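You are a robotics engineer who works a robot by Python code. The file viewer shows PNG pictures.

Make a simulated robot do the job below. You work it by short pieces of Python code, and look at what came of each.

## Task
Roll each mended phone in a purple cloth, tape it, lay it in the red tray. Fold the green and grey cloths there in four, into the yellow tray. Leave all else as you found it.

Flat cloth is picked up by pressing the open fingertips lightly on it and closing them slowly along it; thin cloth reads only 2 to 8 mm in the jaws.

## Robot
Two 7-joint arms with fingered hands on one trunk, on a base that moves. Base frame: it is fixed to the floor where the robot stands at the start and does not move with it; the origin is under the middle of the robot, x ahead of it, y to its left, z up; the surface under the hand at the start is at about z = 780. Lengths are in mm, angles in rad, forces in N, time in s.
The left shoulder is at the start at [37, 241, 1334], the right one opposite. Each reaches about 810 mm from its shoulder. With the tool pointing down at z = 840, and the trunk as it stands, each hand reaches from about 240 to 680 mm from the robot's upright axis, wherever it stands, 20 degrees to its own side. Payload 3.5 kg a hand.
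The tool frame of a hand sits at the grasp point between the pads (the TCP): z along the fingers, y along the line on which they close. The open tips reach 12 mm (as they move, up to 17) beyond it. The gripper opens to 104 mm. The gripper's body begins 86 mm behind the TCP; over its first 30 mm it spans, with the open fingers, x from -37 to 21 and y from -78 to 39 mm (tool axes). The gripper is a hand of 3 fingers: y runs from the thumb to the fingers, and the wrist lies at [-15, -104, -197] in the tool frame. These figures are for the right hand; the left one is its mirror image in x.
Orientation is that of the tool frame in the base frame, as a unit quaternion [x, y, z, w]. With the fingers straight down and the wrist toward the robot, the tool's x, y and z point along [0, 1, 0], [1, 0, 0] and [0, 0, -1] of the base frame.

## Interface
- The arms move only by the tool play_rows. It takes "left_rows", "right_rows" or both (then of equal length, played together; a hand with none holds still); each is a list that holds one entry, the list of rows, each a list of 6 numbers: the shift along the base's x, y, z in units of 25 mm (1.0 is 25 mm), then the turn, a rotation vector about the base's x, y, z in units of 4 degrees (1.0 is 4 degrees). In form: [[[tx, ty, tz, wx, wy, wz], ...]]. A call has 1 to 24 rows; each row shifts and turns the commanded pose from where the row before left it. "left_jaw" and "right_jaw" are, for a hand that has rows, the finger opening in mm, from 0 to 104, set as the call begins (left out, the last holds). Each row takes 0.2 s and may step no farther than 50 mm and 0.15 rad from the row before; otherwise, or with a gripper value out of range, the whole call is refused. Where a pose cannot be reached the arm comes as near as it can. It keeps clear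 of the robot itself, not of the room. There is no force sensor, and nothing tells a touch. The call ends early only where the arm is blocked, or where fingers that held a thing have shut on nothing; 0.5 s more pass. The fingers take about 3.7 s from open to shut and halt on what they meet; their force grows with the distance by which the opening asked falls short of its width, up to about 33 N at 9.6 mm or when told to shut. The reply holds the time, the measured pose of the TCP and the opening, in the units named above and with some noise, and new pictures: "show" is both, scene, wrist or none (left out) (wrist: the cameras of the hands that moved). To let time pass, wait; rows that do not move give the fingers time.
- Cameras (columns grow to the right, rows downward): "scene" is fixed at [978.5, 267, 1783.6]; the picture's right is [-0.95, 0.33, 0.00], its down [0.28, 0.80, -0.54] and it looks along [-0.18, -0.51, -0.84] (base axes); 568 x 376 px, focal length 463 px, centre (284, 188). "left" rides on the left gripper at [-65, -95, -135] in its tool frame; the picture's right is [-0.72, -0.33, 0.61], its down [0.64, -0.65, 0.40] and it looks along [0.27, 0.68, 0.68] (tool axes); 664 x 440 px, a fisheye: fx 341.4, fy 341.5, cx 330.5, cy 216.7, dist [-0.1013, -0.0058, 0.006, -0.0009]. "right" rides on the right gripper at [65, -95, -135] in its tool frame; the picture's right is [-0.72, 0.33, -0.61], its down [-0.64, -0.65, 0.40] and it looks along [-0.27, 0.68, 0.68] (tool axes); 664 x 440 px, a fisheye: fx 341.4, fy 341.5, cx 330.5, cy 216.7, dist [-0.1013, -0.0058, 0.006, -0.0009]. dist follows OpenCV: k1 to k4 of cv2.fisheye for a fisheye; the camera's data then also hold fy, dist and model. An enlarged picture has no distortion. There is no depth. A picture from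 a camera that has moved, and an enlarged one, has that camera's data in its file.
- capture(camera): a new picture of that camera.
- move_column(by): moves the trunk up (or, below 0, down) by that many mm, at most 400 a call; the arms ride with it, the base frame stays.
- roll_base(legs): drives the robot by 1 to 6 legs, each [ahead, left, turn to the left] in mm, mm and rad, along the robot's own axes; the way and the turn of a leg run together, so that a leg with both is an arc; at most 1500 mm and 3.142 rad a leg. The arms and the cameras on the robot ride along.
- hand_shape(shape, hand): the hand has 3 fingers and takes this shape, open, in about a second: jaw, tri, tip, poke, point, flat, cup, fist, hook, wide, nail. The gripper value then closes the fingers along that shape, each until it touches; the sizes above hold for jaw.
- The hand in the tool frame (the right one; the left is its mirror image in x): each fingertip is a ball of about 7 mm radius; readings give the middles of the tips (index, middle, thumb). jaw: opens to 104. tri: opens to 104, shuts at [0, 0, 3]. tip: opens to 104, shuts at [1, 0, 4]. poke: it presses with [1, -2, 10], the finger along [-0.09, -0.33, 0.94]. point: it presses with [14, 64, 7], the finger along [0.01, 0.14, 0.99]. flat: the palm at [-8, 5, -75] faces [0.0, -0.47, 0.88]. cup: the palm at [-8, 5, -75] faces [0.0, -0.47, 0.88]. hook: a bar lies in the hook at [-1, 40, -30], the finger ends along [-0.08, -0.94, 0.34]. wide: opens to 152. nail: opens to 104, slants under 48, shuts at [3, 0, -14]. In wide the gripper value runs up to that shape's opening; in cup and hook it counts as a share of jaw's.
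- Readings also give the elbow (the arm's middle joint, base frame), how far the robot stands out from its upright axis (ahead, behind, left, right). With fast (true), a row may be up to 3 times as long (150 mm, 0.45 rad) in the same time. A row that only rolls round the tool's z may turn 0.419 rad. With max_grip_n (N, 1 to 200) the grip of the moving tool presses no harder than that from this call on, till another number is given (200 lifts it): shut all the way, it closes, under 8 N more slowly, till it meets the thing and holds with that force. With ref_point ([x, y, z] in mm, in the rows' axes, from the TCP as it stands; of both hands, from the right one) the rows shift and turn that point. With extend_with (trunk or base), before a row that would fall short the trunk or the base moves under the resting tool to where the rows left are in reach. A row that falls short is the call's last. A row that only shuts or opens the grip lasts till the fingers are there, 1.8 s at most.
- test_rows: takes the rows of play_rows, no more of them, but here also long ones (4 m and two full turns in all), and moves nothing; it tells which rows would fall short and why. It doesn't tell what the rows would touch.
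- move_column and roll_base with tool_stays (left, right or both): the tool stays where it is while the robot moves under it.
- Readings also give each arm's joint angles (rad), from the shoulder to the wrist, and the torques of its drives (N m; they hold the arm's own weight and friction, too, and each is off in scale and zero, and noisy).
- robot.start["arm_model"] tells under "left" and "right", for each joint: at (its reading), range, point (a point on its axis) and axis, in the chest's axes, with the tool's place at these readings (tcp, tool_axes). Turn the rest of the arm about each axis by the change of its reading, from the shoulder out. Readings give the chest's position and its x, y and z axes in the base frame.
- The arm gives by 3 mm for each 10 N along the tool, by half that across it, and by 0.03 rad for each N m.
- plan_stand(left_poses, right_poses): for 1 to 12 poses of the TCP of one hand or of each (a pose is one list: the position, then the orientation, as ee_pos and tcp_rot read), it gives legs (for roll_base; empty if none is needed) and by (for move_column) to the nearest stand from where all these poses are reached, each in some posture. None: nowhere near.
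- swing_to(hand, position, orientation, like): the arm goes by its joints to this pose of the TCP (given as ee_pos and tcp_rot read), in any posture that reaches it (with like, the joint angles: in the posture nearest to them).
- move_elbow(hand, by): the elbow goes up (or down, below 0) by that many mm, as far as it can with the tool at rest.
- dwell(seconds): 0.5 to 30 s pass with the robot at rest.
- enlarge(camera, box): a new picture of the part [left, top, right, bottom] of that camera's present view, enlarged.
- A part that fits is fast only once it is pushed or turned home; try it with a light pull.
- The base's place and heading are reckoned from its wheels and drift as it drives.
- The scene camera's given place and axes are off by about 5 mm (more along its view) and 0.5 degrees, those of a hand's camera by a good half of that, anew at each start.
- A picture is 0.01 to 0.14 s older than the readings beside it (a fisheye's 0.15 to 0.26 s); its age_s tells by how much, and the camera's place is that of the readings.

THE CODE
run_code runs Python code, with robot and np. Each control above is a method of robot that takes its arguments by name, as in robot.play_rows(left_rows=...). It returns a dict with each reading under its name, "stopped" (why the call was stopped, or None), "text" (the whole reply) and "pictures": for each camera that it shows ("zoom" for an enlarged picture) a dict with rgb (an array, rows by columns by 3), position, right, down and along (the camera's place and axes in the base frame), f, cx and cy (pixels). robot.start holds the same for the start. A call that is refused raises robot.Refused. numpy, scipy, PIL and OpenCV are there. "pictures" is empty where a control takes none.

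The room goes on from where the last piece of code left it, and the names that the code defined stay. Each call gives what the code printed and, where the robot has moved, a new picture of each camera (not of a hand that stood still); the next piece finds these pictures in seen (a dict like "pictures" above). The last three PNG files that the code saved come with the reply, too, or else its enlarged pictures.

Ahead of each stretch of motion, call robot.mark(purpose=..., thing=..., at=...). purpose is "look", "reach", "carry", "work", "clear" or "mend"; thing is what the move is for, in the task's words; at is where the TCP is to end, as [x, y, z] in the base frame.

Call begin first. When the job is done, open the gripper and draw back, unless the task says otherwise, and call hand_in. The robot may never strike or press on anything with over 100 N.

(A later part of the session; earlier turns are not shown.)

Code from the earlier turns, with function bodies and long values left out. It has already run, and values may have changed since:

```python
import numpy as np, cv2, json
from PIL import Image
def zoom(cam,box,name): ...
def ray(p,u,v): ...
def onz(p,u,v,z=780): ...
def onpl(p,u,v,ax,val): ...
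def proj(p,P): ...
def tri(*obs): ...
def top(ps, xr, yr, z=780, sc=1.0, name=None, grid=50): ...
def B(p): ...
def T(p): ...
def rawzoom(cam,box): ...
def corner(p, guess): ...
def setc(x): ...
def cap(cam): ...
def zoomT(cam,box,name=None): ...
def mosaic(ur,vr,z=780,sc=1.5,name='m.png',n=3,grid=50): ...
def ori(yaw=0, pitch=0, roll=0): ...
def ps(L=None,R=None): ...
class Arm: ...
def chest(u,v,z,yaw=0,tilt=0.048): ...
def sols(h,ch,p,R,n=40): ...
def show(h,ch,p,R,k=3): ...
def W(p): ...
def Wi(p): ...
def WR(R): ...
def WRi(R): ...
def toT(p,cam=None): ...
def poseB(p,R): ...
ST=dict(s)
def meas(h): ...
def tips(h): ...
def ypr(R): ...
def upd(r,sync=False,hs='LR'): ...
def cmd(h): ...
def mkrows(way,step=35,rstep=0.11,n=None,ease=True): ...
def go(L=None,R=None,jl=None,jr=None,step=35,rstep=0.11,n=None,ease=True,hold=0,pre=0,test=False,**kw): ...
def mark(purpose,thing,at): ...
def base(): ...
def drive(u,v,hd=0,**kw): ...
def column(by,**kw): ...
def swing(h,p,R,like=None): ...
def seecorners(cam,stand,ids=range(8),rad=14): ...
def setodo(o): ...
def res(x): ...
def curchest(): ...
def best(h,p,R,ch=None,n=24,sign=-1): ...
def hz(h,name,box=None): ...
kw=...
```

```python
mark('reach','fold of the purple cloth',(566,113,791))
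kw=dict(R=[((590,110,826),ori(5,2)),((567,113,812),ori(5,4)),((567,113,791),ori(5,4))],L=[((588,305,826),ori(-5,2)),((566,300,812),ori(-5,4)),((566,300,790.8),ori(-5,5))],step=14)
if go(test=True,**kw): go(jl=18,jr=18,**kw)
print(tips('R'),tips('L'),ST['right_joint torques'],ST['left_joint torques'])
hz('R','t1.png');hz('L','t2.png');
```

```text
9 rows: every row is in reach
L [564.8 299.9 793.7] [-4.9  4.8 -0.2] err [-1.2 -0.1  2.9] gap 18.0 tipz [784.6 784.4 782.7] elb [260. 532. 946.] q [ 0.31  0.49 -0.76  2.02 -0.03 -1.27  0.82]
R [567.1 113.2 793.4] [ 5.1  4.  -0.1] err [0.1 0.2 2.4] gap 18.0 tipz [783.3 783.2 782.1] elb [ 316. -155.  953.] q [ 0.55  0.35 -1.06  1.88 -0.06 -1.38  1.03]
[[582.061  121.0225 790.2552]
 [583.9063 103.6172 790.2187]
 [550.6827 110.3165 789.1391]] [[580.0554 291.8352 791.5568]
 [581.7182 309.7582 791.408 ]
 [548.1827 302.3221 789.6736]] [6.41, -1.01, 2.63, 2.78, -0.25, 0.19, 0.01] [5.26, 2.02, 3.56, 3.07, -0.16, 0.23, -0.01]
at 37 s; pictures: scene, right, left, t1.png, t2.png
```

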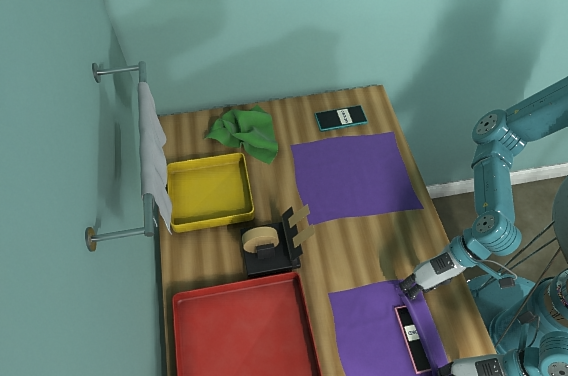

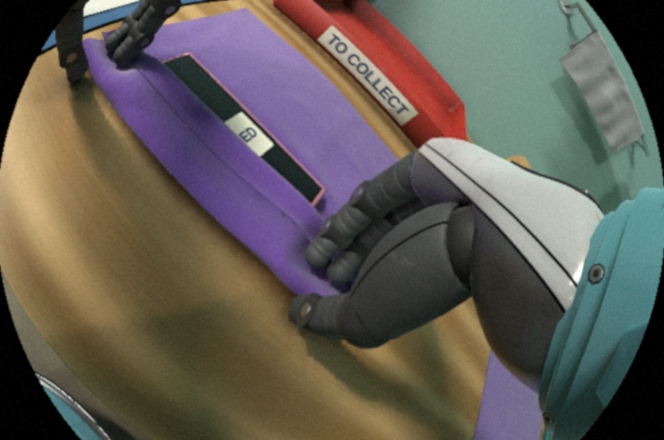

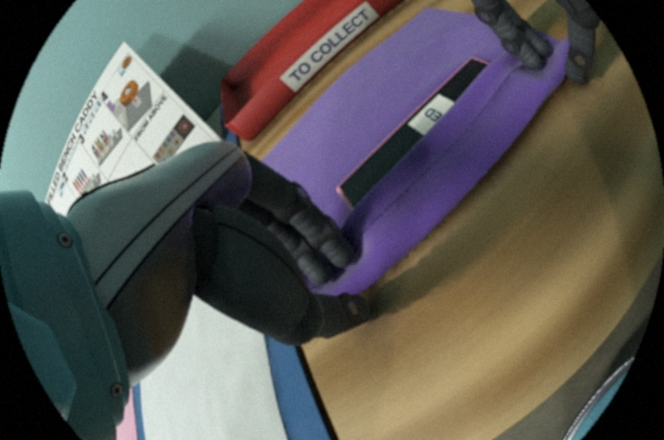

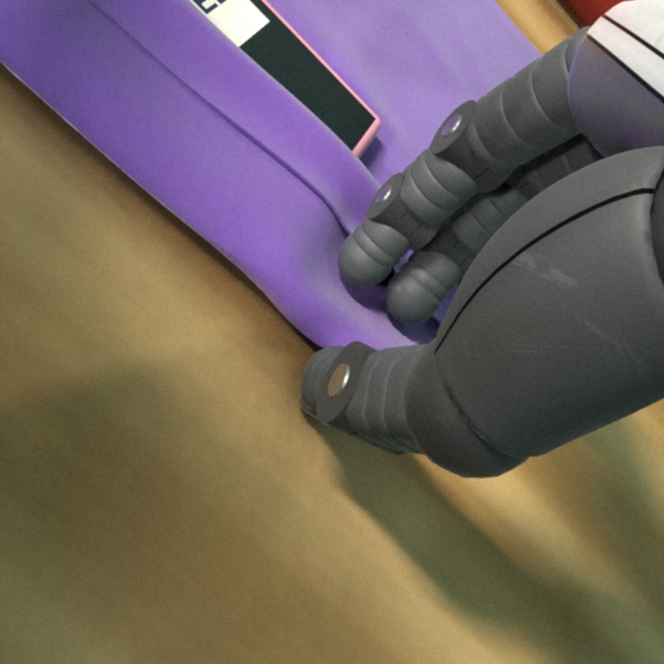

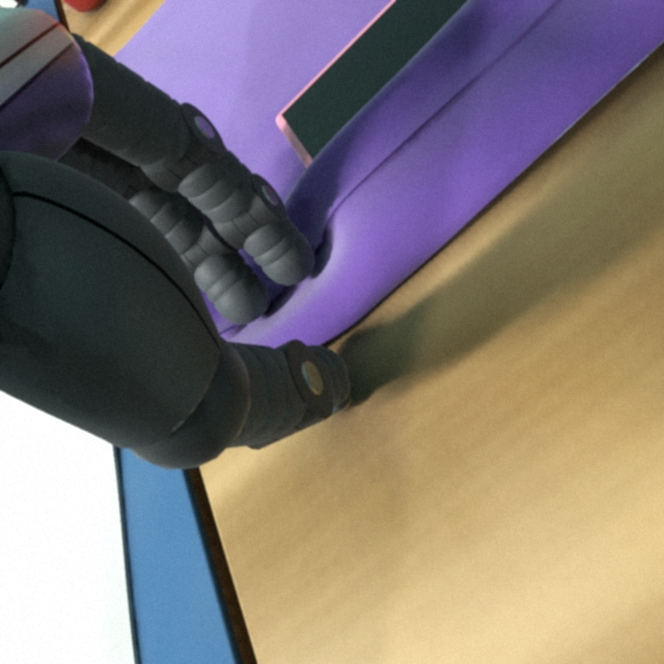

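```python
mark('work','fold of the purple cloth',(575,113,791))
go(R=[((575,113,791),None)],L=[((573,300,790.8),None)],n=3,ease=False,hold=3,jl=0,jr=0)
print(ST['right_fingertips'],ST['left_fingertips'])
mark('work','pink phone in the purple cloth',(590,110,838))
go(R=[((576,111,812),ori(5,2)),((590,110,838),ori(5,-4))],L=[((575,302,812),ori(-5,2)),((589,303,838),ori(-5,-4))],step=8)
hz('R','t1.png',[100,20,440,400]);hz('L','t2.png',[224,20,564,400]); zoomT('scene',[320,255,500,376],'t3.png');
```

```text
L [571.5 299.5 793.5] [-4.9  4.8 -0.3] err [-1.5 -0.5  2.7] gap 0.0 tipz [782.6 782.2 781.9] elb [265. 530. 946.] q [ 0.32  0.48 -0.75  2.   -0.01 -1.26  0.82]
R [575.  113.2 793.6] [5.1 4.  0. ] err [0.  0.2 2.6] gap 0.0 tipz [783.9 782.  781.7] elb [ 320. -153.  954.] q [ 0.56  0.35 -1.05  1.86 -0.04 -1.37  1.02]
[[6.7, 3.0, 2.9], [-9.8, 1.6, 4.7], [0.0, -8.2, 4.3]] [[-9.3, 3.0, 4.2], [10.9, -1.1, 4.2], [0.3, -4.6, 4.2]]
L [587.7 301.4 839.1] [-5.1 -4.  -0.1] err [-1.3 -1.6  1.1] gap 0.0 tipz [826.9 828.8 828.5] elb [314. 518. 959.] q [ 0.5   0.43 -0.69  1.99  0.23 -1.53  0.71]
R [589.2 111.5 838.3] [ 4.9 -3.8  0.1] err [-0.8  1.5  0.3] gap 0.0 tipz [828.2 827.1 827.6] elb [ 357. -142.  973.] q [ 0.7   0.3  -0.97  1.86  0.2  -1.56  0.92]
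at 42 s; pictures: scene, right, left, t1.png, t2.png, t3.png
```

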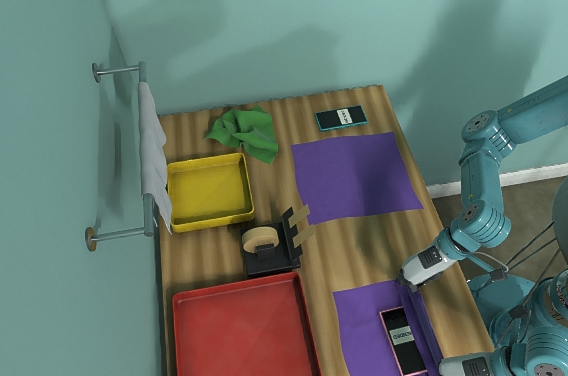

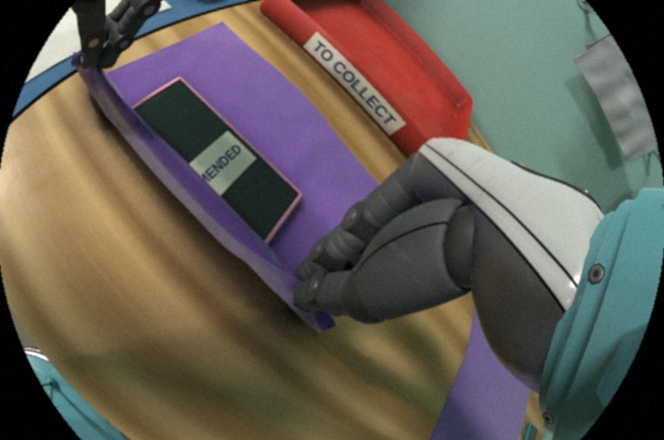

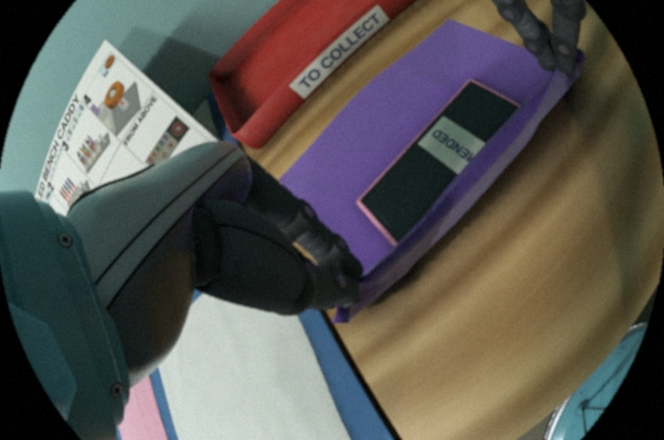

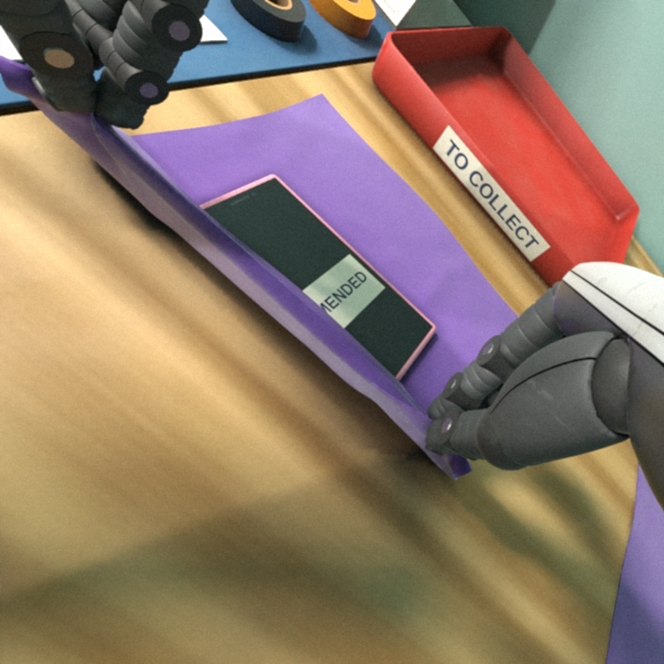

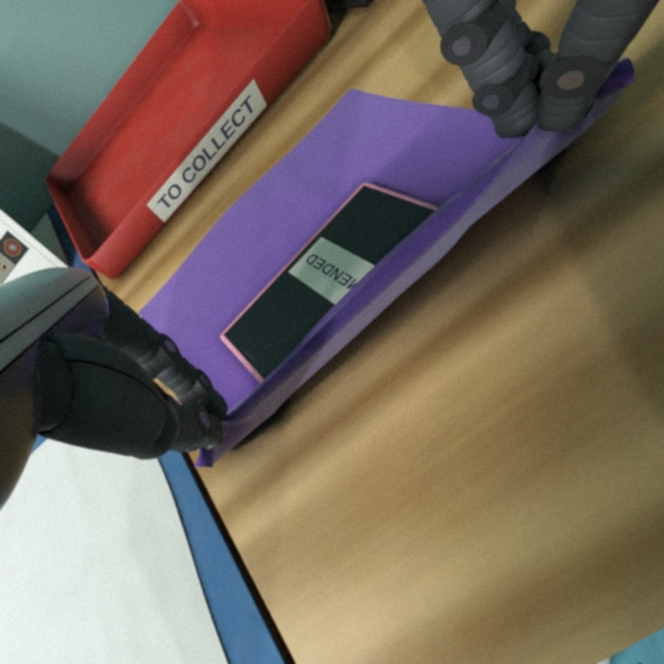

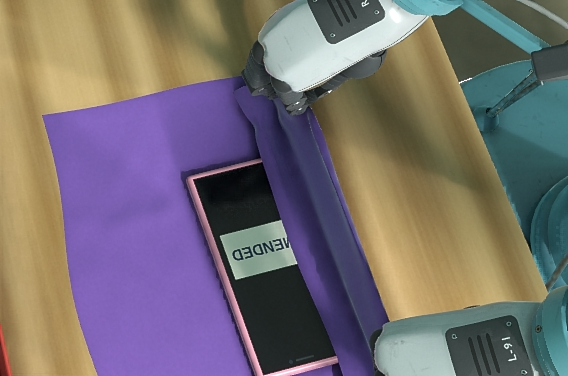

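```python
A=zoomT('scene',[370,280,460,376]);Bq=zoomT('right',[120,60,320,260]);Cq=zoomT('left',[340,60,540,260])
for n,p in zip(('t1.png','t2.png','t3.png'),(A,Bq,Cq)): Image.fromarray(p['rgb']).save(n)
```

```text
at 42 s; pictures: t1.png, t2.png, t3.png
```

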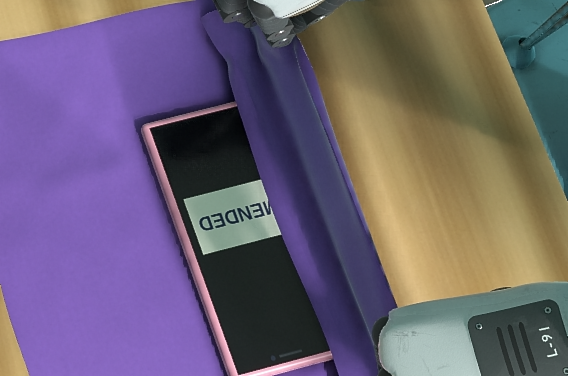

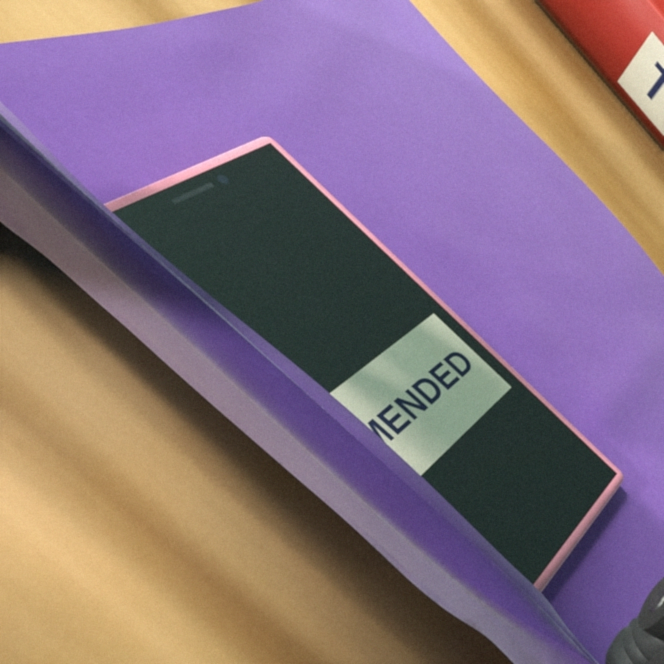

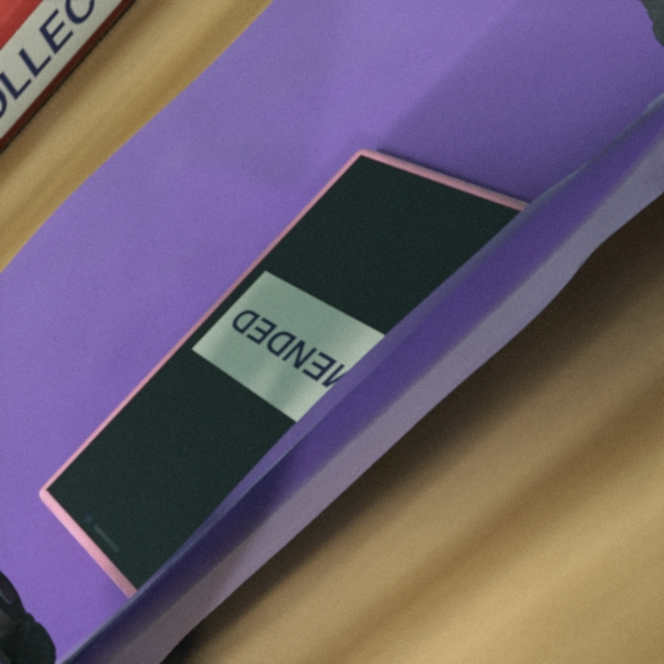

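```python
print('far right',tri((A,149,128),(Bq,616,476),(Cq,362,155)))
print('far left',tri((Bq,271,143),(Cq,48,492)))
print('label far r',tri((A,183,199),(Bq,511,387),(Cq,266,270)))
print('label far l',tri((A,203,254),(Bq,434,313),(Cq,192,349)))
print('speaker near end',tri((A,302,351),(Bq,173,202),(Cq,117,551)),'cam',tri((A,274,358),(Bq,223,180),(Cq,89,520)))
print('first N',tri((A,262,207),(Bq,393,420),(Cq,325,371)))
print(tips('R'),tips('L'))
```

```text
far right (array([665.1, 142. , 789. ]), [0.7, 0.5, 0.2])
far left (array([662.1, 275.3, 786.9]), [0.6, 0.6])
label far r (array([659.3, 183.3, 790.1]), [0.6, 0.4, 0.3])
label far l (array([658.3, 213.4, 790. ]), [0.5, 0.6, 0.1])
speaker near end (array([624.2, 270.2, 790. ]), [0.9, 0.9, 0.3]) cam (array([639.5, 270.5, 789.9]), [0.9, 1.0, 0.2])
first N (array([619.8, 196.9, 792.1]), [0.3, 1.3, 1.1])
[[591.4166 118.3816 835.223 ]
 [590.7118 102.2656 834.1202]
 [580.76   110.7475 834.555 ]] [[591.0851 294.1816 833.9119]
 [587.2172 313.6048 835.7876]
 [583.1408 303.1259 835.5146]]
at 42 s; pictures: none, as the robot has not moved
```

```python
mark('mend','purple cloth round the pink phone',(534,112,798))
go(R=[((566,112,822),ori(5,4)),((553,112,802),ori(5,10)),((534,112,798),ori(5,12))],L=[((565,301,822),ori(-5,4)),((552,301,802),ori(-5,10)),((533,301,798),ori(-5,12))],step=10)
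mark('clear','purple cloth',(535,108,850))
go(R=[((532,112,806),ori(5,10)),((545,108,850),ori(5,5))],L=[((531,301,806),ori(-5,10)),((545,305,850),ori(-5,5))],step=14,pre=3,jl=20,jr=20)
hz('R','t1.png',[100,20,440,400]);hz('L','t2.png',[224,20,564,400]); M=mosaic((500,800),(40,360),z=785,sc=2.5,name='t3.png',n=5,grid=20)
```

```text
L [532.2 300.6 799.6] [-5.  11.9 -0.4] err [-0.8 -0.4  1.6] gap 0.0 tipz [789.  788.9 787.9] elb [218. 549. 945.] q [ 0.16  0.55 -0.78  2.15 -0.24 -1.2   0.93]
R [533.7 112.3 799.1] [ 4.8 12.1 -0.1] err [-0.3  0.3  1.1] gap 0.0 tipz [789.  788.3 786.2] elb [ 286. -172.  945.] q [ 0.45  0.42 -1.16  2.02 -0.3  -1.38  1.15]
L [543.8 304.9 852.1] [-5.  5. -0.] err [-1.2 -0.1  2.1] gap 21.3 tipz [844.  841.9 840.3] elb [263. 541. 950.] q [ 0.32  0.52 -0.71  2.25  0.02 -1.48  0.79]
R [544.6 107.9 850.1] [ 4.8  5.2 -0.2] err [-0.4 -0.1  0.1] gap 20.1 tipz [841.1 840.2 837.7] elb [ 318. -163.  956.] q [ 0.56  0.38 -1.04  2.11 -0.04 -1.58  1.  ]
at 47 s; pictures: scene, right, left, t1.png, t2.png, t3.png
```

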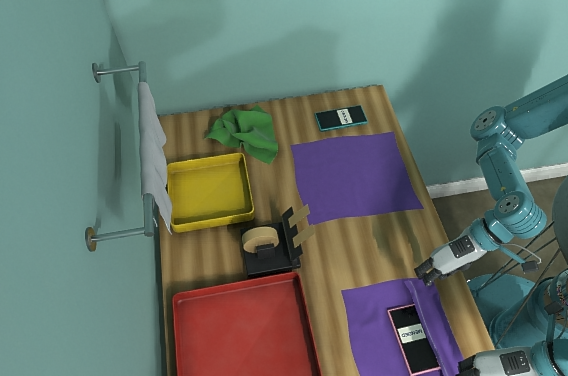

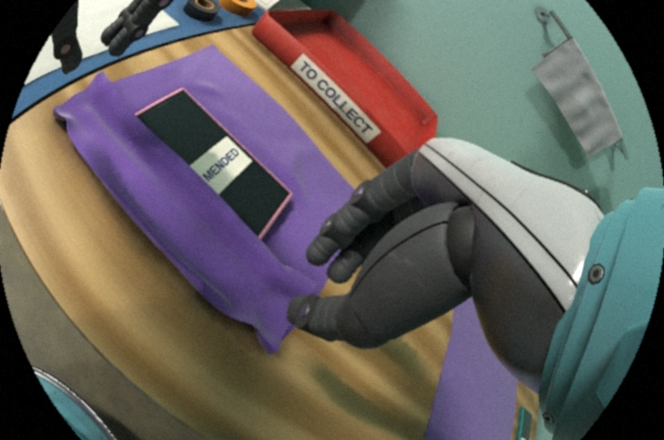

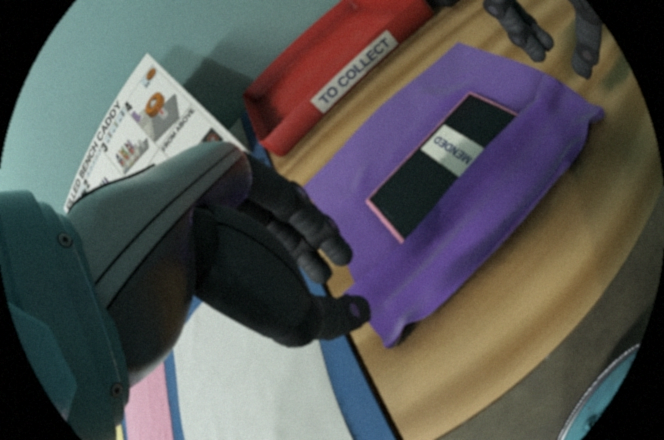

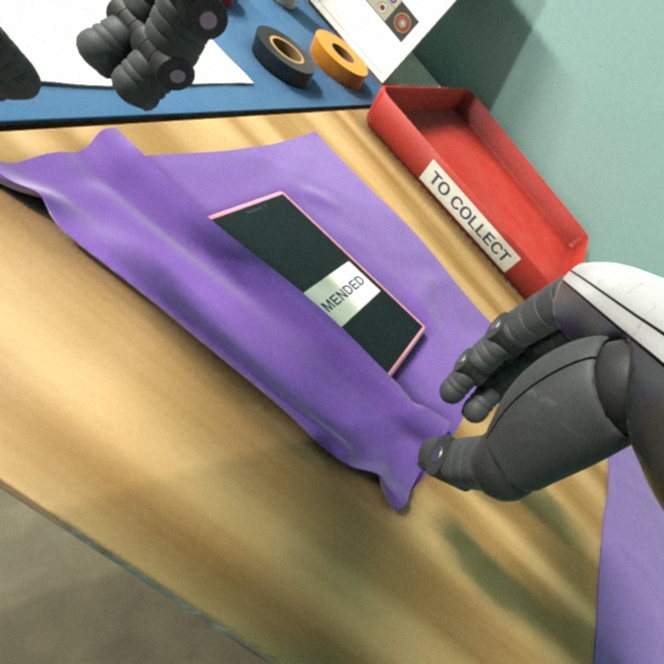

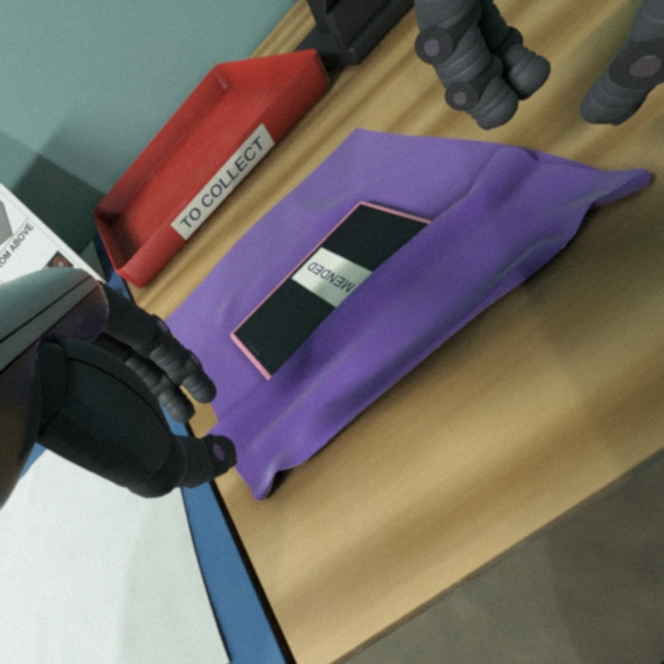

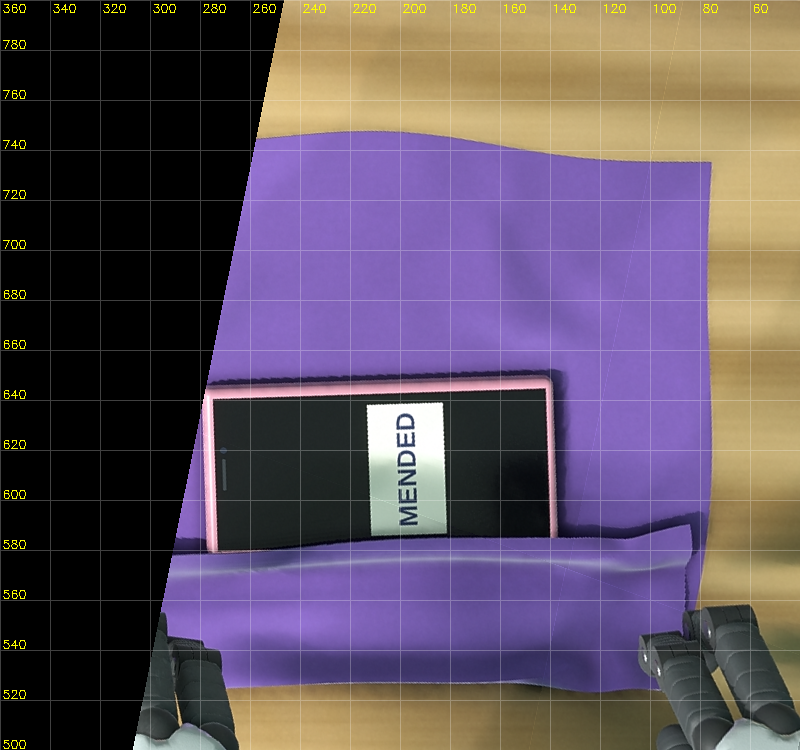

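```python
def zat(cam,P,r=40,name=None):
    p=cap(cam); c=proj(p,P); k=np.linalg.norm(np.array(P)-p['position']); h=r*p['f']/k
    H,Wd=p['rgb'].shape[:2]; hx=h*(1.5 if cam=='scene' else 1)
    x0=np.clip(c[0]-hx,0,Wd-2*hx); y0=np.clip(c[1]-h,0,H-2*h)
    return zoomT(cam,[x0,y0,x0+2*hx,y0+2*h],name)
A=zat('scene',(570,105,790),60,'t1.png');Bq=zat('left',(570,105,790),55,'t2.png');Cq=zat('right',(570,305,790),55,'t3.png')
```

```text
at 47 s; pictures: t1.png, t2.png, t3.png
```

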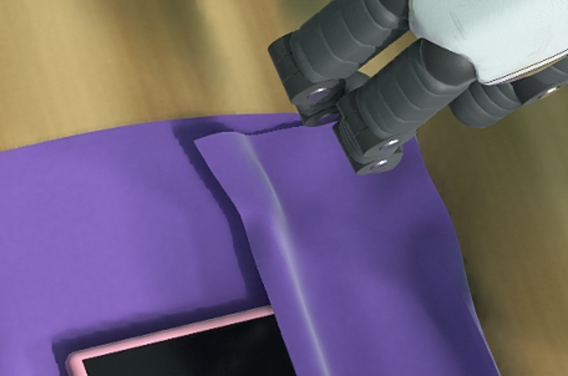

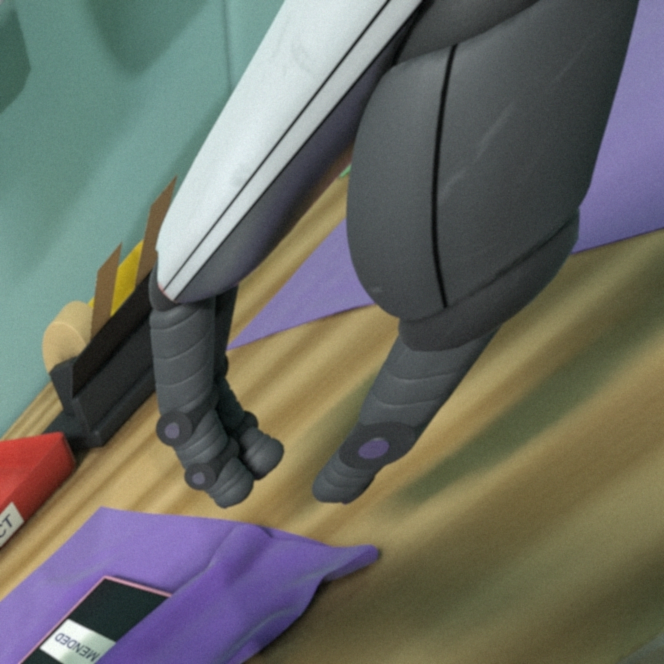

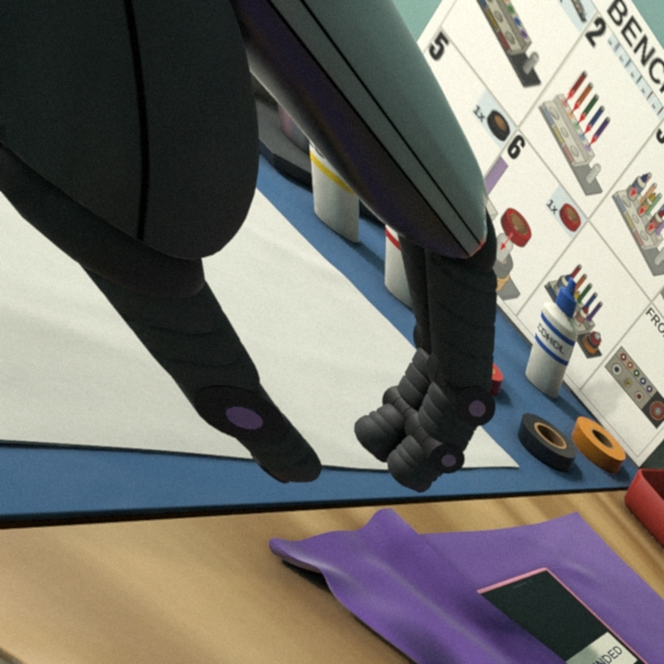

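```python
mark('mend','edge of the purple cloth',(580,110,795))
go(R=[((578,110,822),ori(5,0)),((580,110,794.2),ori(5,0))],L=[((575,305,822),ori(-5,0)),((577,305,793.7),ori(-5,0))],step=14,jl=23,jr=23)
hz('R','t1.png');hz('L','t2.png');
```

```text
L [576.2 305.5 795.7] [-5.  -0.1 -0.2] err [-0.8  0.5  2. ] gap 22.5 tipz [784.8 784.7 785.7] elb [280. 527. 950.] q [ 0.38  0.47 -0.72  1.97  0.1  -1.34  0.76]
R [579.8 109.9 794.3] [ 4.8  0.  -0.2] err [-0.2 -0.1  0.1] gap 22.8 tipz [783.3 783.3 784.8] elb [ 329. -149.  958.] q [ 0.59  0.33 -1.02  1.83  0.05 -1.41  0.97]
at 49 s; pictures: scene, right, left, t1.png, t2.png
```

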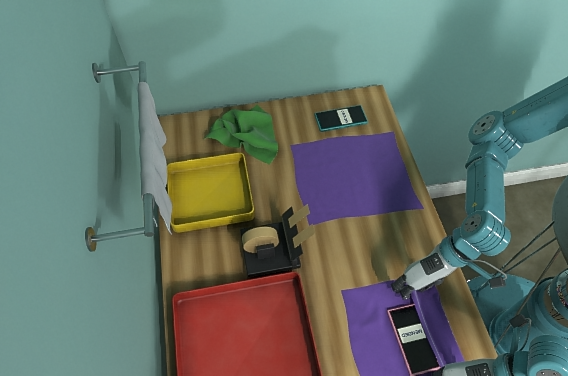

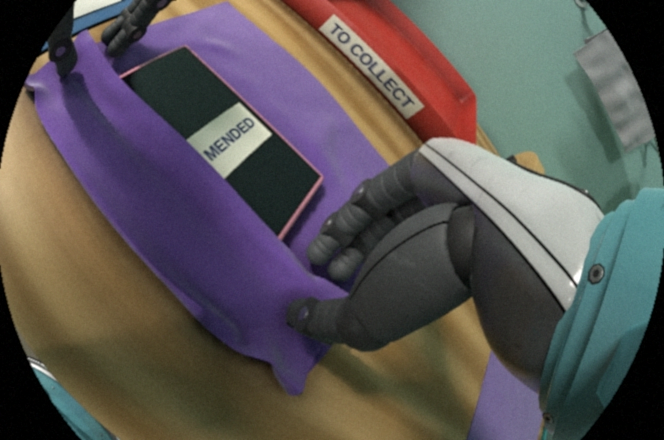

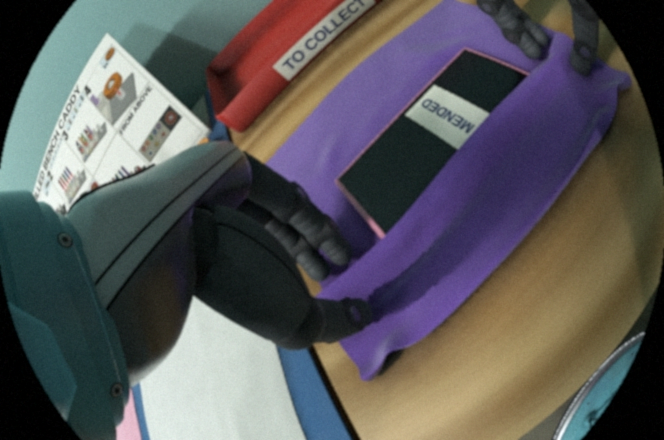

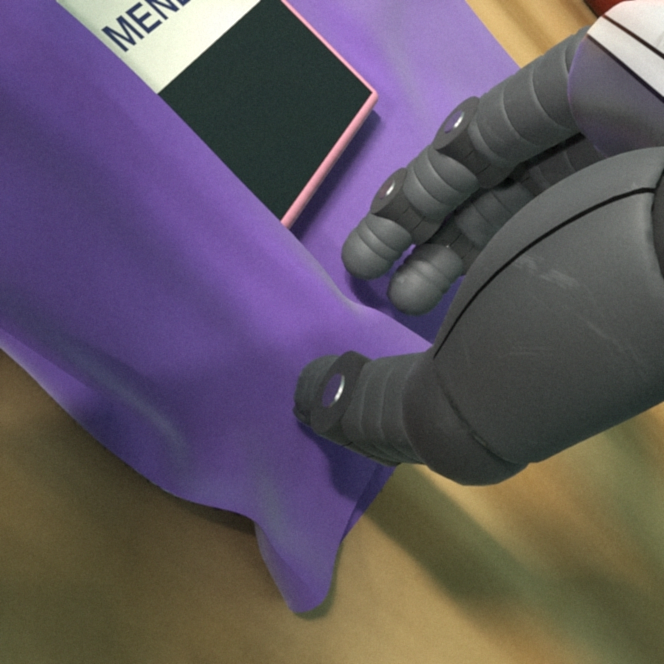

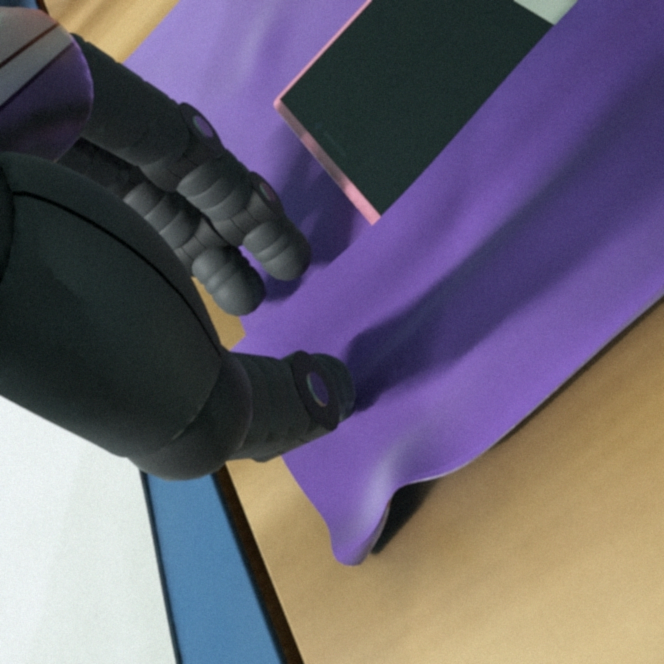

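```python
mark('mend','edge of the purple cloth',(590,109,812))
go(R=[((580,110,794),None)],L=[((577,305,792.7),None)],n=1,hold=5,jl=0,jr=0)
go(R=[((582,109,806),None),((592,109,814),None)],L=[((579,305,806),None),((589,305,814),None)],step=10)
hz('R','t1.png',[100,20,440,400]);hz('L','t2.png',[224,20,564,400]);
```

```text
L [576.1 305.3 794.7] [-5.  -0.1 -0.2] err [-0.9  0.3  2. ] gap 0.0 tipz [783.4 783.4 783.5] elb [280. 527. 949.] q [ 0.38  0.47 -0.72  1.97  0.1  -1.34  0.76]
R [579.8 109.8 794.6] [ 4.8  0.  -0.2] err [-0.2 -0.2  0.6] gap 0.0 tipz [782.8 783.  784.7] elb [ 329. -149.  958.] q [ 0.59  0.33 -1.02  1.83  0.05 -1.41  0.97]
L [588.  305.3 815.6] [-5.  -0.1 -0.2] err [-1.   0.3  1.6] gap 0.0 tipz [804.3 804.3 805.4] elb [294. 524. 953.] q [ 0.43  0.46 -0.7   1.98  0.14 -1.39  0.73]
R [591.7 108.5 814.6] [ 4.8  0.  -0.2] err [-0.3 -0.5  0.6] gap 0.0 tipz [802.8 803.  803.9] elb [ 340. -147.  964.] q [ 0.63  0.32 -0.99  1.84  0.09 -1.45  0.94]
at 52 s; pictures: scene, right, left, t1.png, t2.png
```

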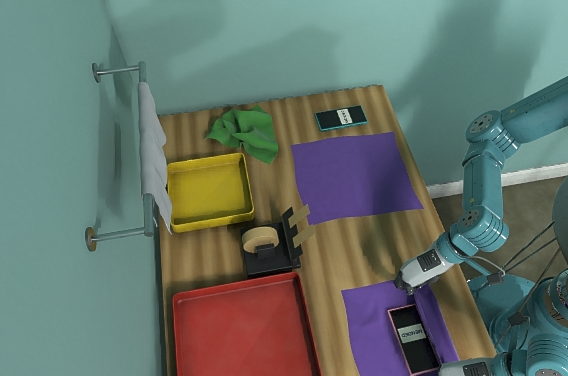

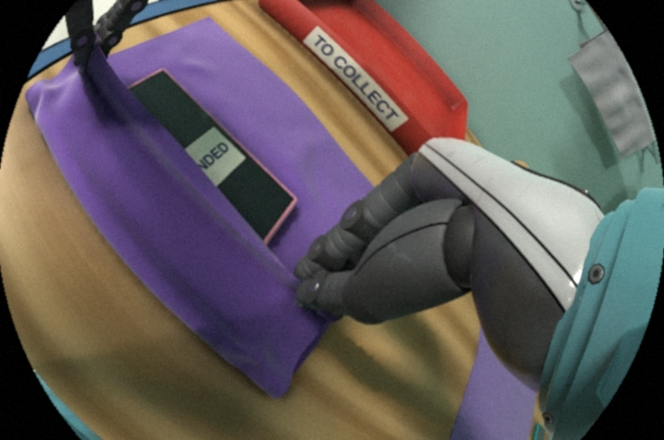

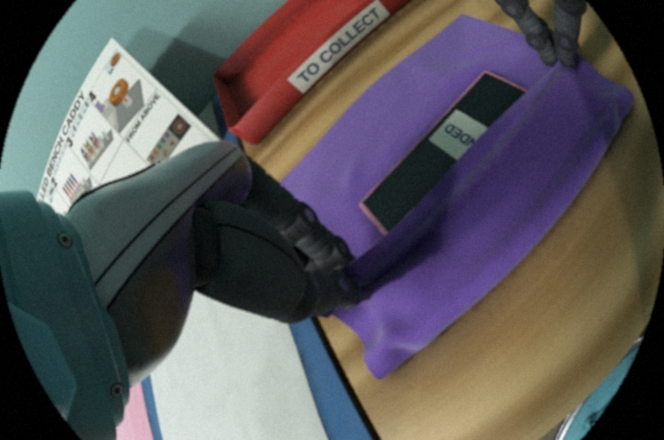

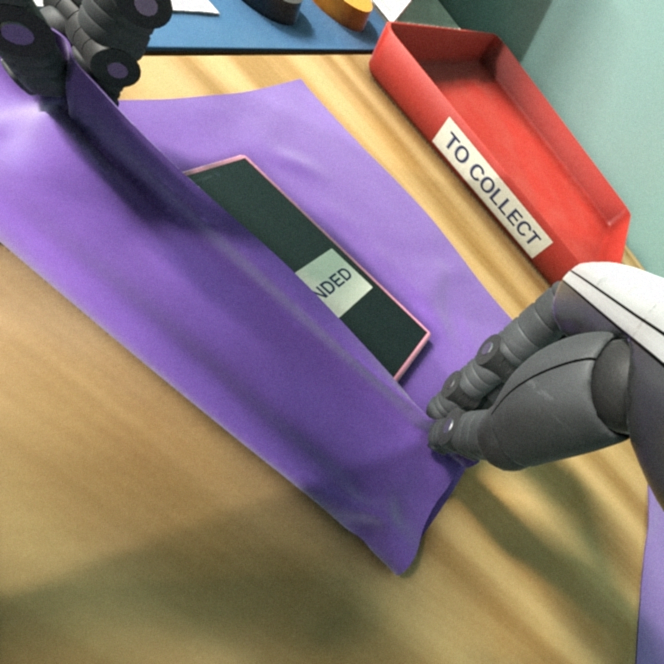

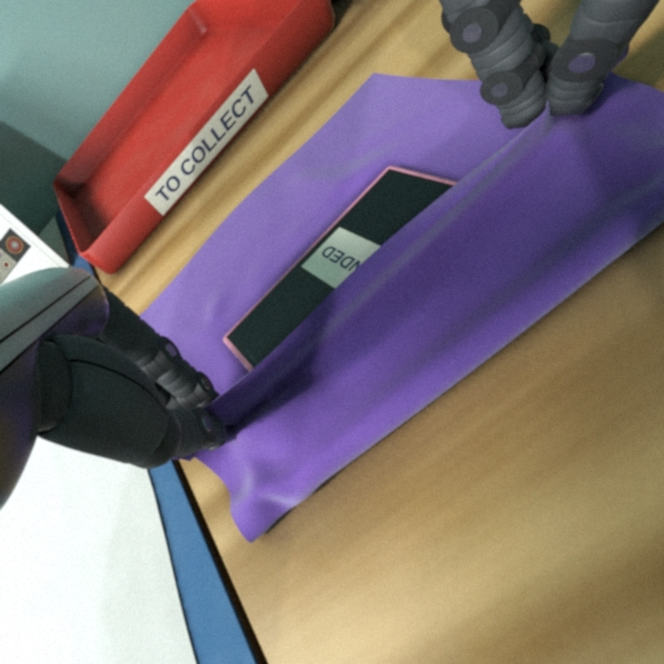

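```python
mark('work','purple cloth round the pink phone',(642,109,804))
go(R=[((625,109,813),ori(5,-8)),((642,109,804),ori(5,-14))],L=[((620,305,813),ori(-5,-10)),((636,305,804),ori(-5,-20))],step=12)
mark('reach','far edge of the purple cloth',(713,103,815))
go(R=[((648,109,812),ori(5,-10)),((675,106,830),ori(5,-3)),((713,103,818),ori(5,0))],L=[((644,305,812),ori(-5,-14)),((675,303,830),ori(-5,-4)),((718,302,818),ori(-5,0))],step=16,pre=2,jl=22,jr=22)
top([cap('left')],(520,780),(60,360),z=782,sc=3,name='t1.png',grid=20);top([cap('right')],(520,780),(60,360),z=782,sc=3,name='t2.png',grid=20);M=mosaic((500,800),(40,360),z=785,sc=2.5,name='t3.png',n=5,grid=20)
```

```text
L [635.  305.1 805.9] [ -5.1 -20.2  -0.2] err [-1.   0.1  1.9] gap 0.0 tipz [793.7 794.5 798.1] elb [375. 475. 984.] q [ 0.73  0.29 -0.67  1.49  0.44 -1.56  0.53]
R [641.7 109.  805. ] [  4.8 -13.9  -0.3] err [-0.3 -0.   1. ] gap 0.0 tipz [792.6 793.7 796.1] elb [ 391. -105.  994.] q [ 0.82  0.18 -0.9   1.42  0.37 -1.46  0.74]
L [717.1 302.5 819.7] [-5.  -0.2 -0.1] err [-0.9  0.5  1.7] gap 22.5 tipz [808.5 808.6 810.6] elb [379. 472. 985.] q [ 0.74  0.28 -0.67  1.42  0.26 -1.21  0.55]
R [713.1 102.8 818.2] [ 4.8 -0.1 -0.1] err [ 0.1 -0.2  0.2] gap 24.3 tipz [807.  807.4 809.3] elb [ 401. -106. 1004.] q [ 0.87  0.18 -0.92  1.32  0.24 -1.21  0.76]
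at 57 s; pictures: scene, right, left, t1.png, t2.png, t3.png
```

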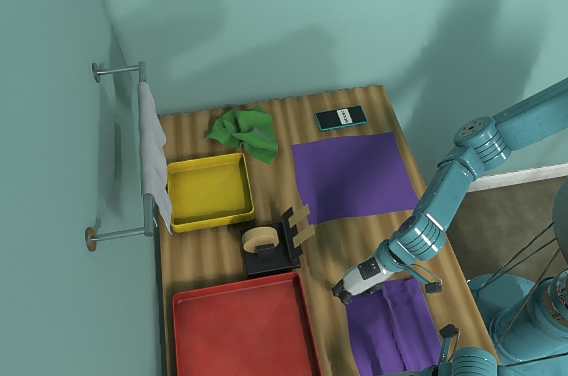

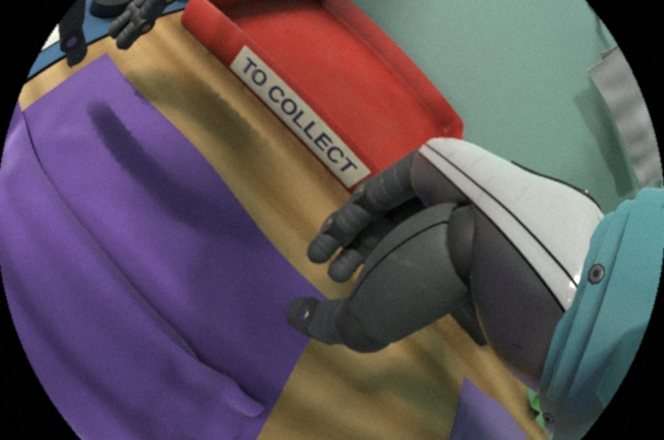

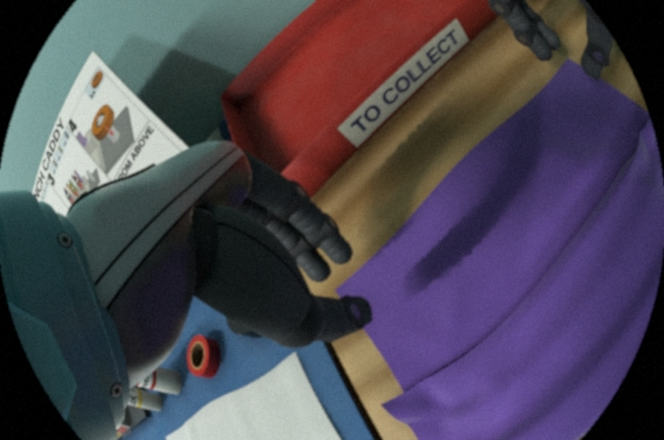

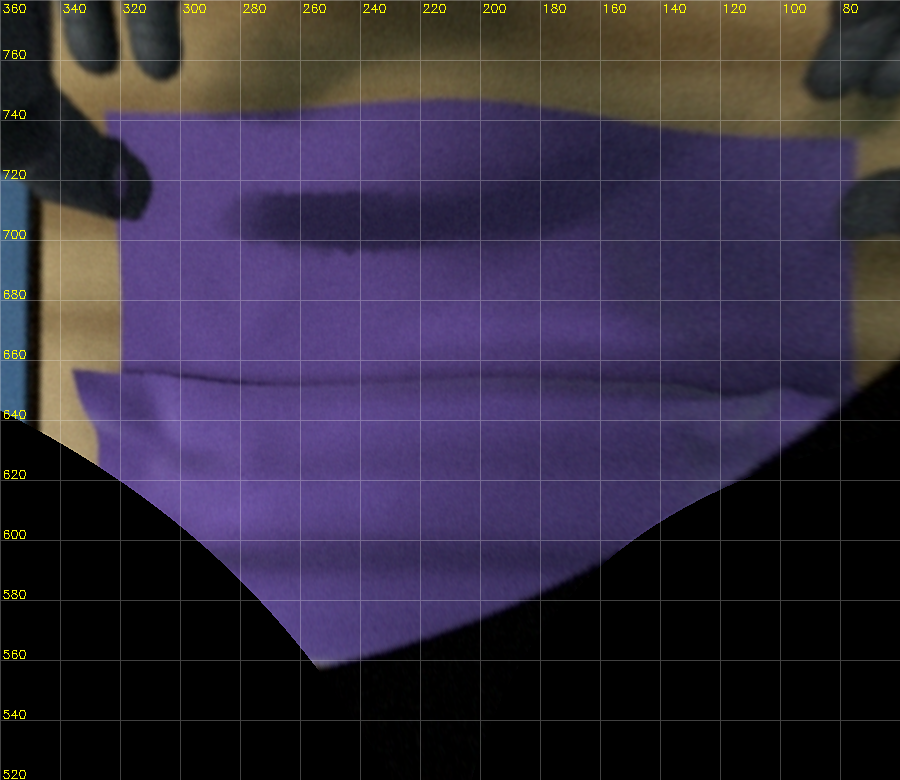

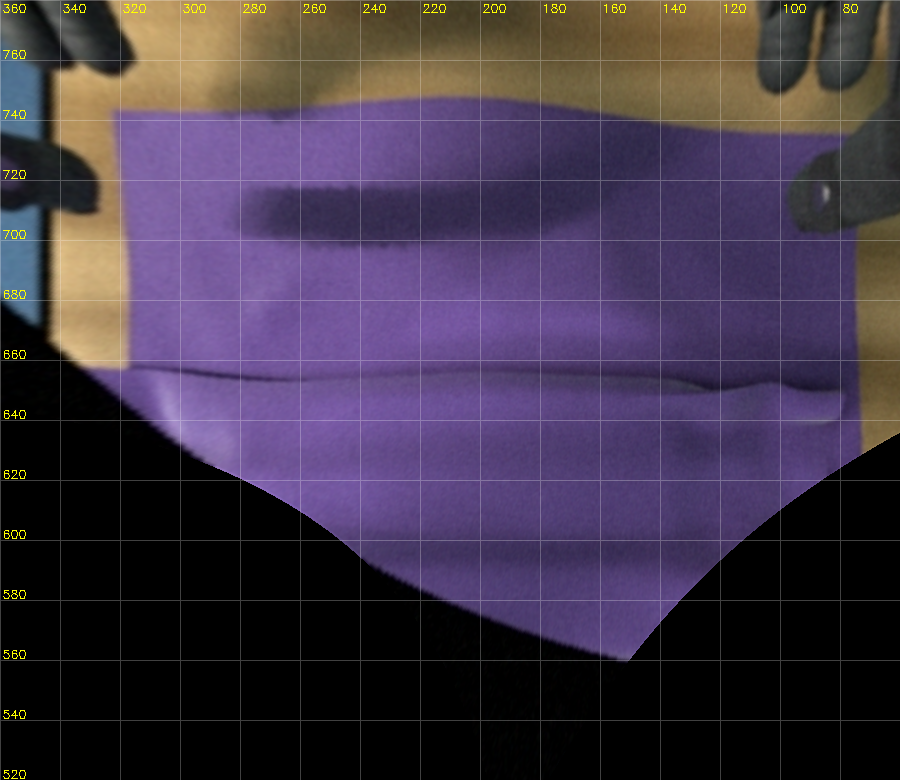

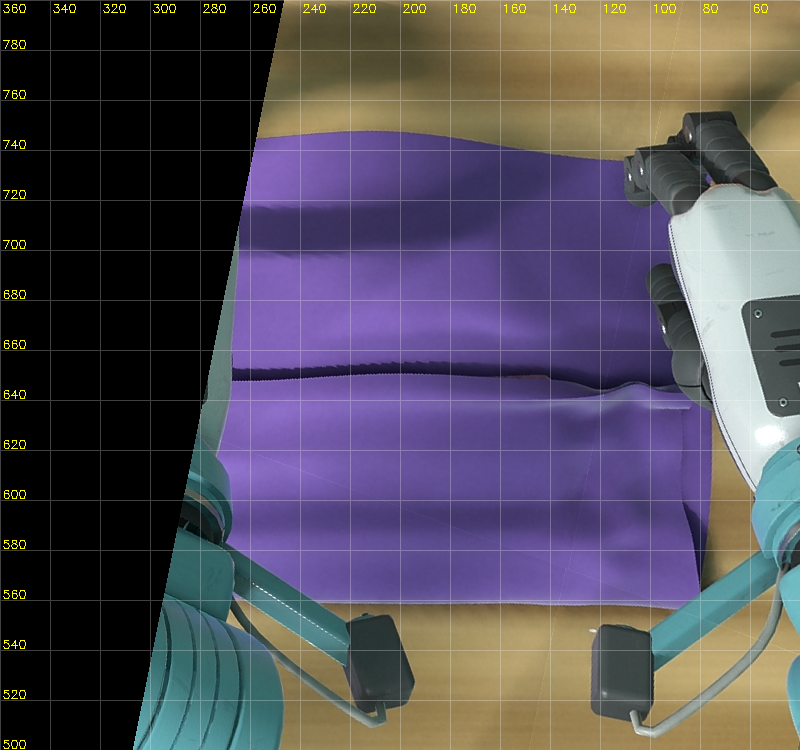

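```python
mark('reach','far edge of the purple cloth',(712,102,790))
go(R=[((712,102,789.8),ori(5,0))],L=[((721,301,789),ori(-5,1))],step=14)
mark('work','far edge of the purple cloth',(701,101,790))
go(R=[((701,101,790),None)],L=[((711,302,789.3),None)],n=4,ease=False,hold=3,jl=0,jr=0)
mark('work','purple cloth round the pink phone',(668,101,872))
go(R=[((700,101,805),None),((688,101,842),None),((668,101,872),ori(5,4))],L=[((709,302,805),None),((695,302,845),None),((670,302,878),ori(-5,4))],step=12)
hz('R','t1.png',[60,120,400,440]);hz('L','t2.png',[264,120,604,440]); M=mosaic((500,800),(40,360),z=785,sc=2.5,name='t3.png',n=5,grid=20)
```

```text
L [720.1 301.2 792.5] [-5.   0.9 -0.1] err [-0.9  0.2  3.5] gap 22.8 tipz [781.7 780.9 783. ] elb [373. 467. 980.] q [ 0.72  0.26 -0.68  1.35  0.22 -1.11  0.55]
R [711.9 101.8 792. ] [ 4.7  0.1 -0.2] err [-0.1 -0.2  2.2] gap 24.6 tipz [780.8 781.3 783.1] elb [ 395. -102.  997.] q [ 0.84  0.17 -0.92  1.25  0.21 -1.13  0.77]
L [710.5 302.1 792.8] [-5.   0.9 -0.3] err [-0.5  0.1  3.5] gap 0.0 tipz [781.  781.7 781.8] elb [367. 475. 977.] q [ 0.7   0.29 -0.7   1.4   0.22 -1.12  0.58]
R [700.3 101.  792. ] [ 4.7 -0.1 -0.1] err [-0.7  0.   2. ] gap 0.0 tipz [780.5 781.9 781.5] elb [ 389. -108.  992.] q [ 0.82  0.19 -0.93  1.32  0.2  -1.16  0.78]
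STOPPED: stopped in row 3 (right hand): the held thing left the tool; the commanded pose is now the measured one
clock: 60.9
left_ee_pos: [742.6, 199.3, 814.5]
left_tcp_rot: [0.783, 0.622, 0.003, 0.007]
left_finger_gap: 0.0
left_shape: jaw
left_fingertips: [[-5.2, 4.1, 4.9], [10.1, -0.7, 4.0], [0.4, -7.2, 3.9]]
left_joint angles: [0.703, 0.307, -0.688, 1.484, 0.241, -1.203, 0.583]
left_joint torques: [10.12, 0.85, 4.96, 3.06, -0.36, 0.38, -0.01]
left_elbow: [433.0, 423.0, 979.0]
right_ee_pos: [706.3, 0.3, 812.8]
right_tcp_rot: [0.727, 0.686, -0.001, 0.001]
right_finger_gap: 0.0
right_shape: jaw
right_fingertips: [[6.7, 2.7, 4.4], [-10.9, 1.3, 3.8], [-1.2, -1.9, 3.5]]
right_joint angles: [0.826, 0.202, -0
L [706.3 302.7 814.5] [-5.   0.8 -0.2] err [0. 0. 0.] gap 0.0 tipz [802.7 803.4 803.5] elb [368. 481. 979.] q [ 0.7   0.31 -0.69  1.48  0.24 -1.2   0.58]
R [698.2 100.6 812.8] [ 4.7  0.  -0.2] err [0. 0. 0.] gap 0.0 tipz [801.4 802.  802.3] elb [ 391. -113.  995.] q [ 0.83  0.2  -0.91  1.39  0.22 -1.23  0.78]
at 62 s; pictures: scene, right, left, t1.png, t2.png, t3.png
```

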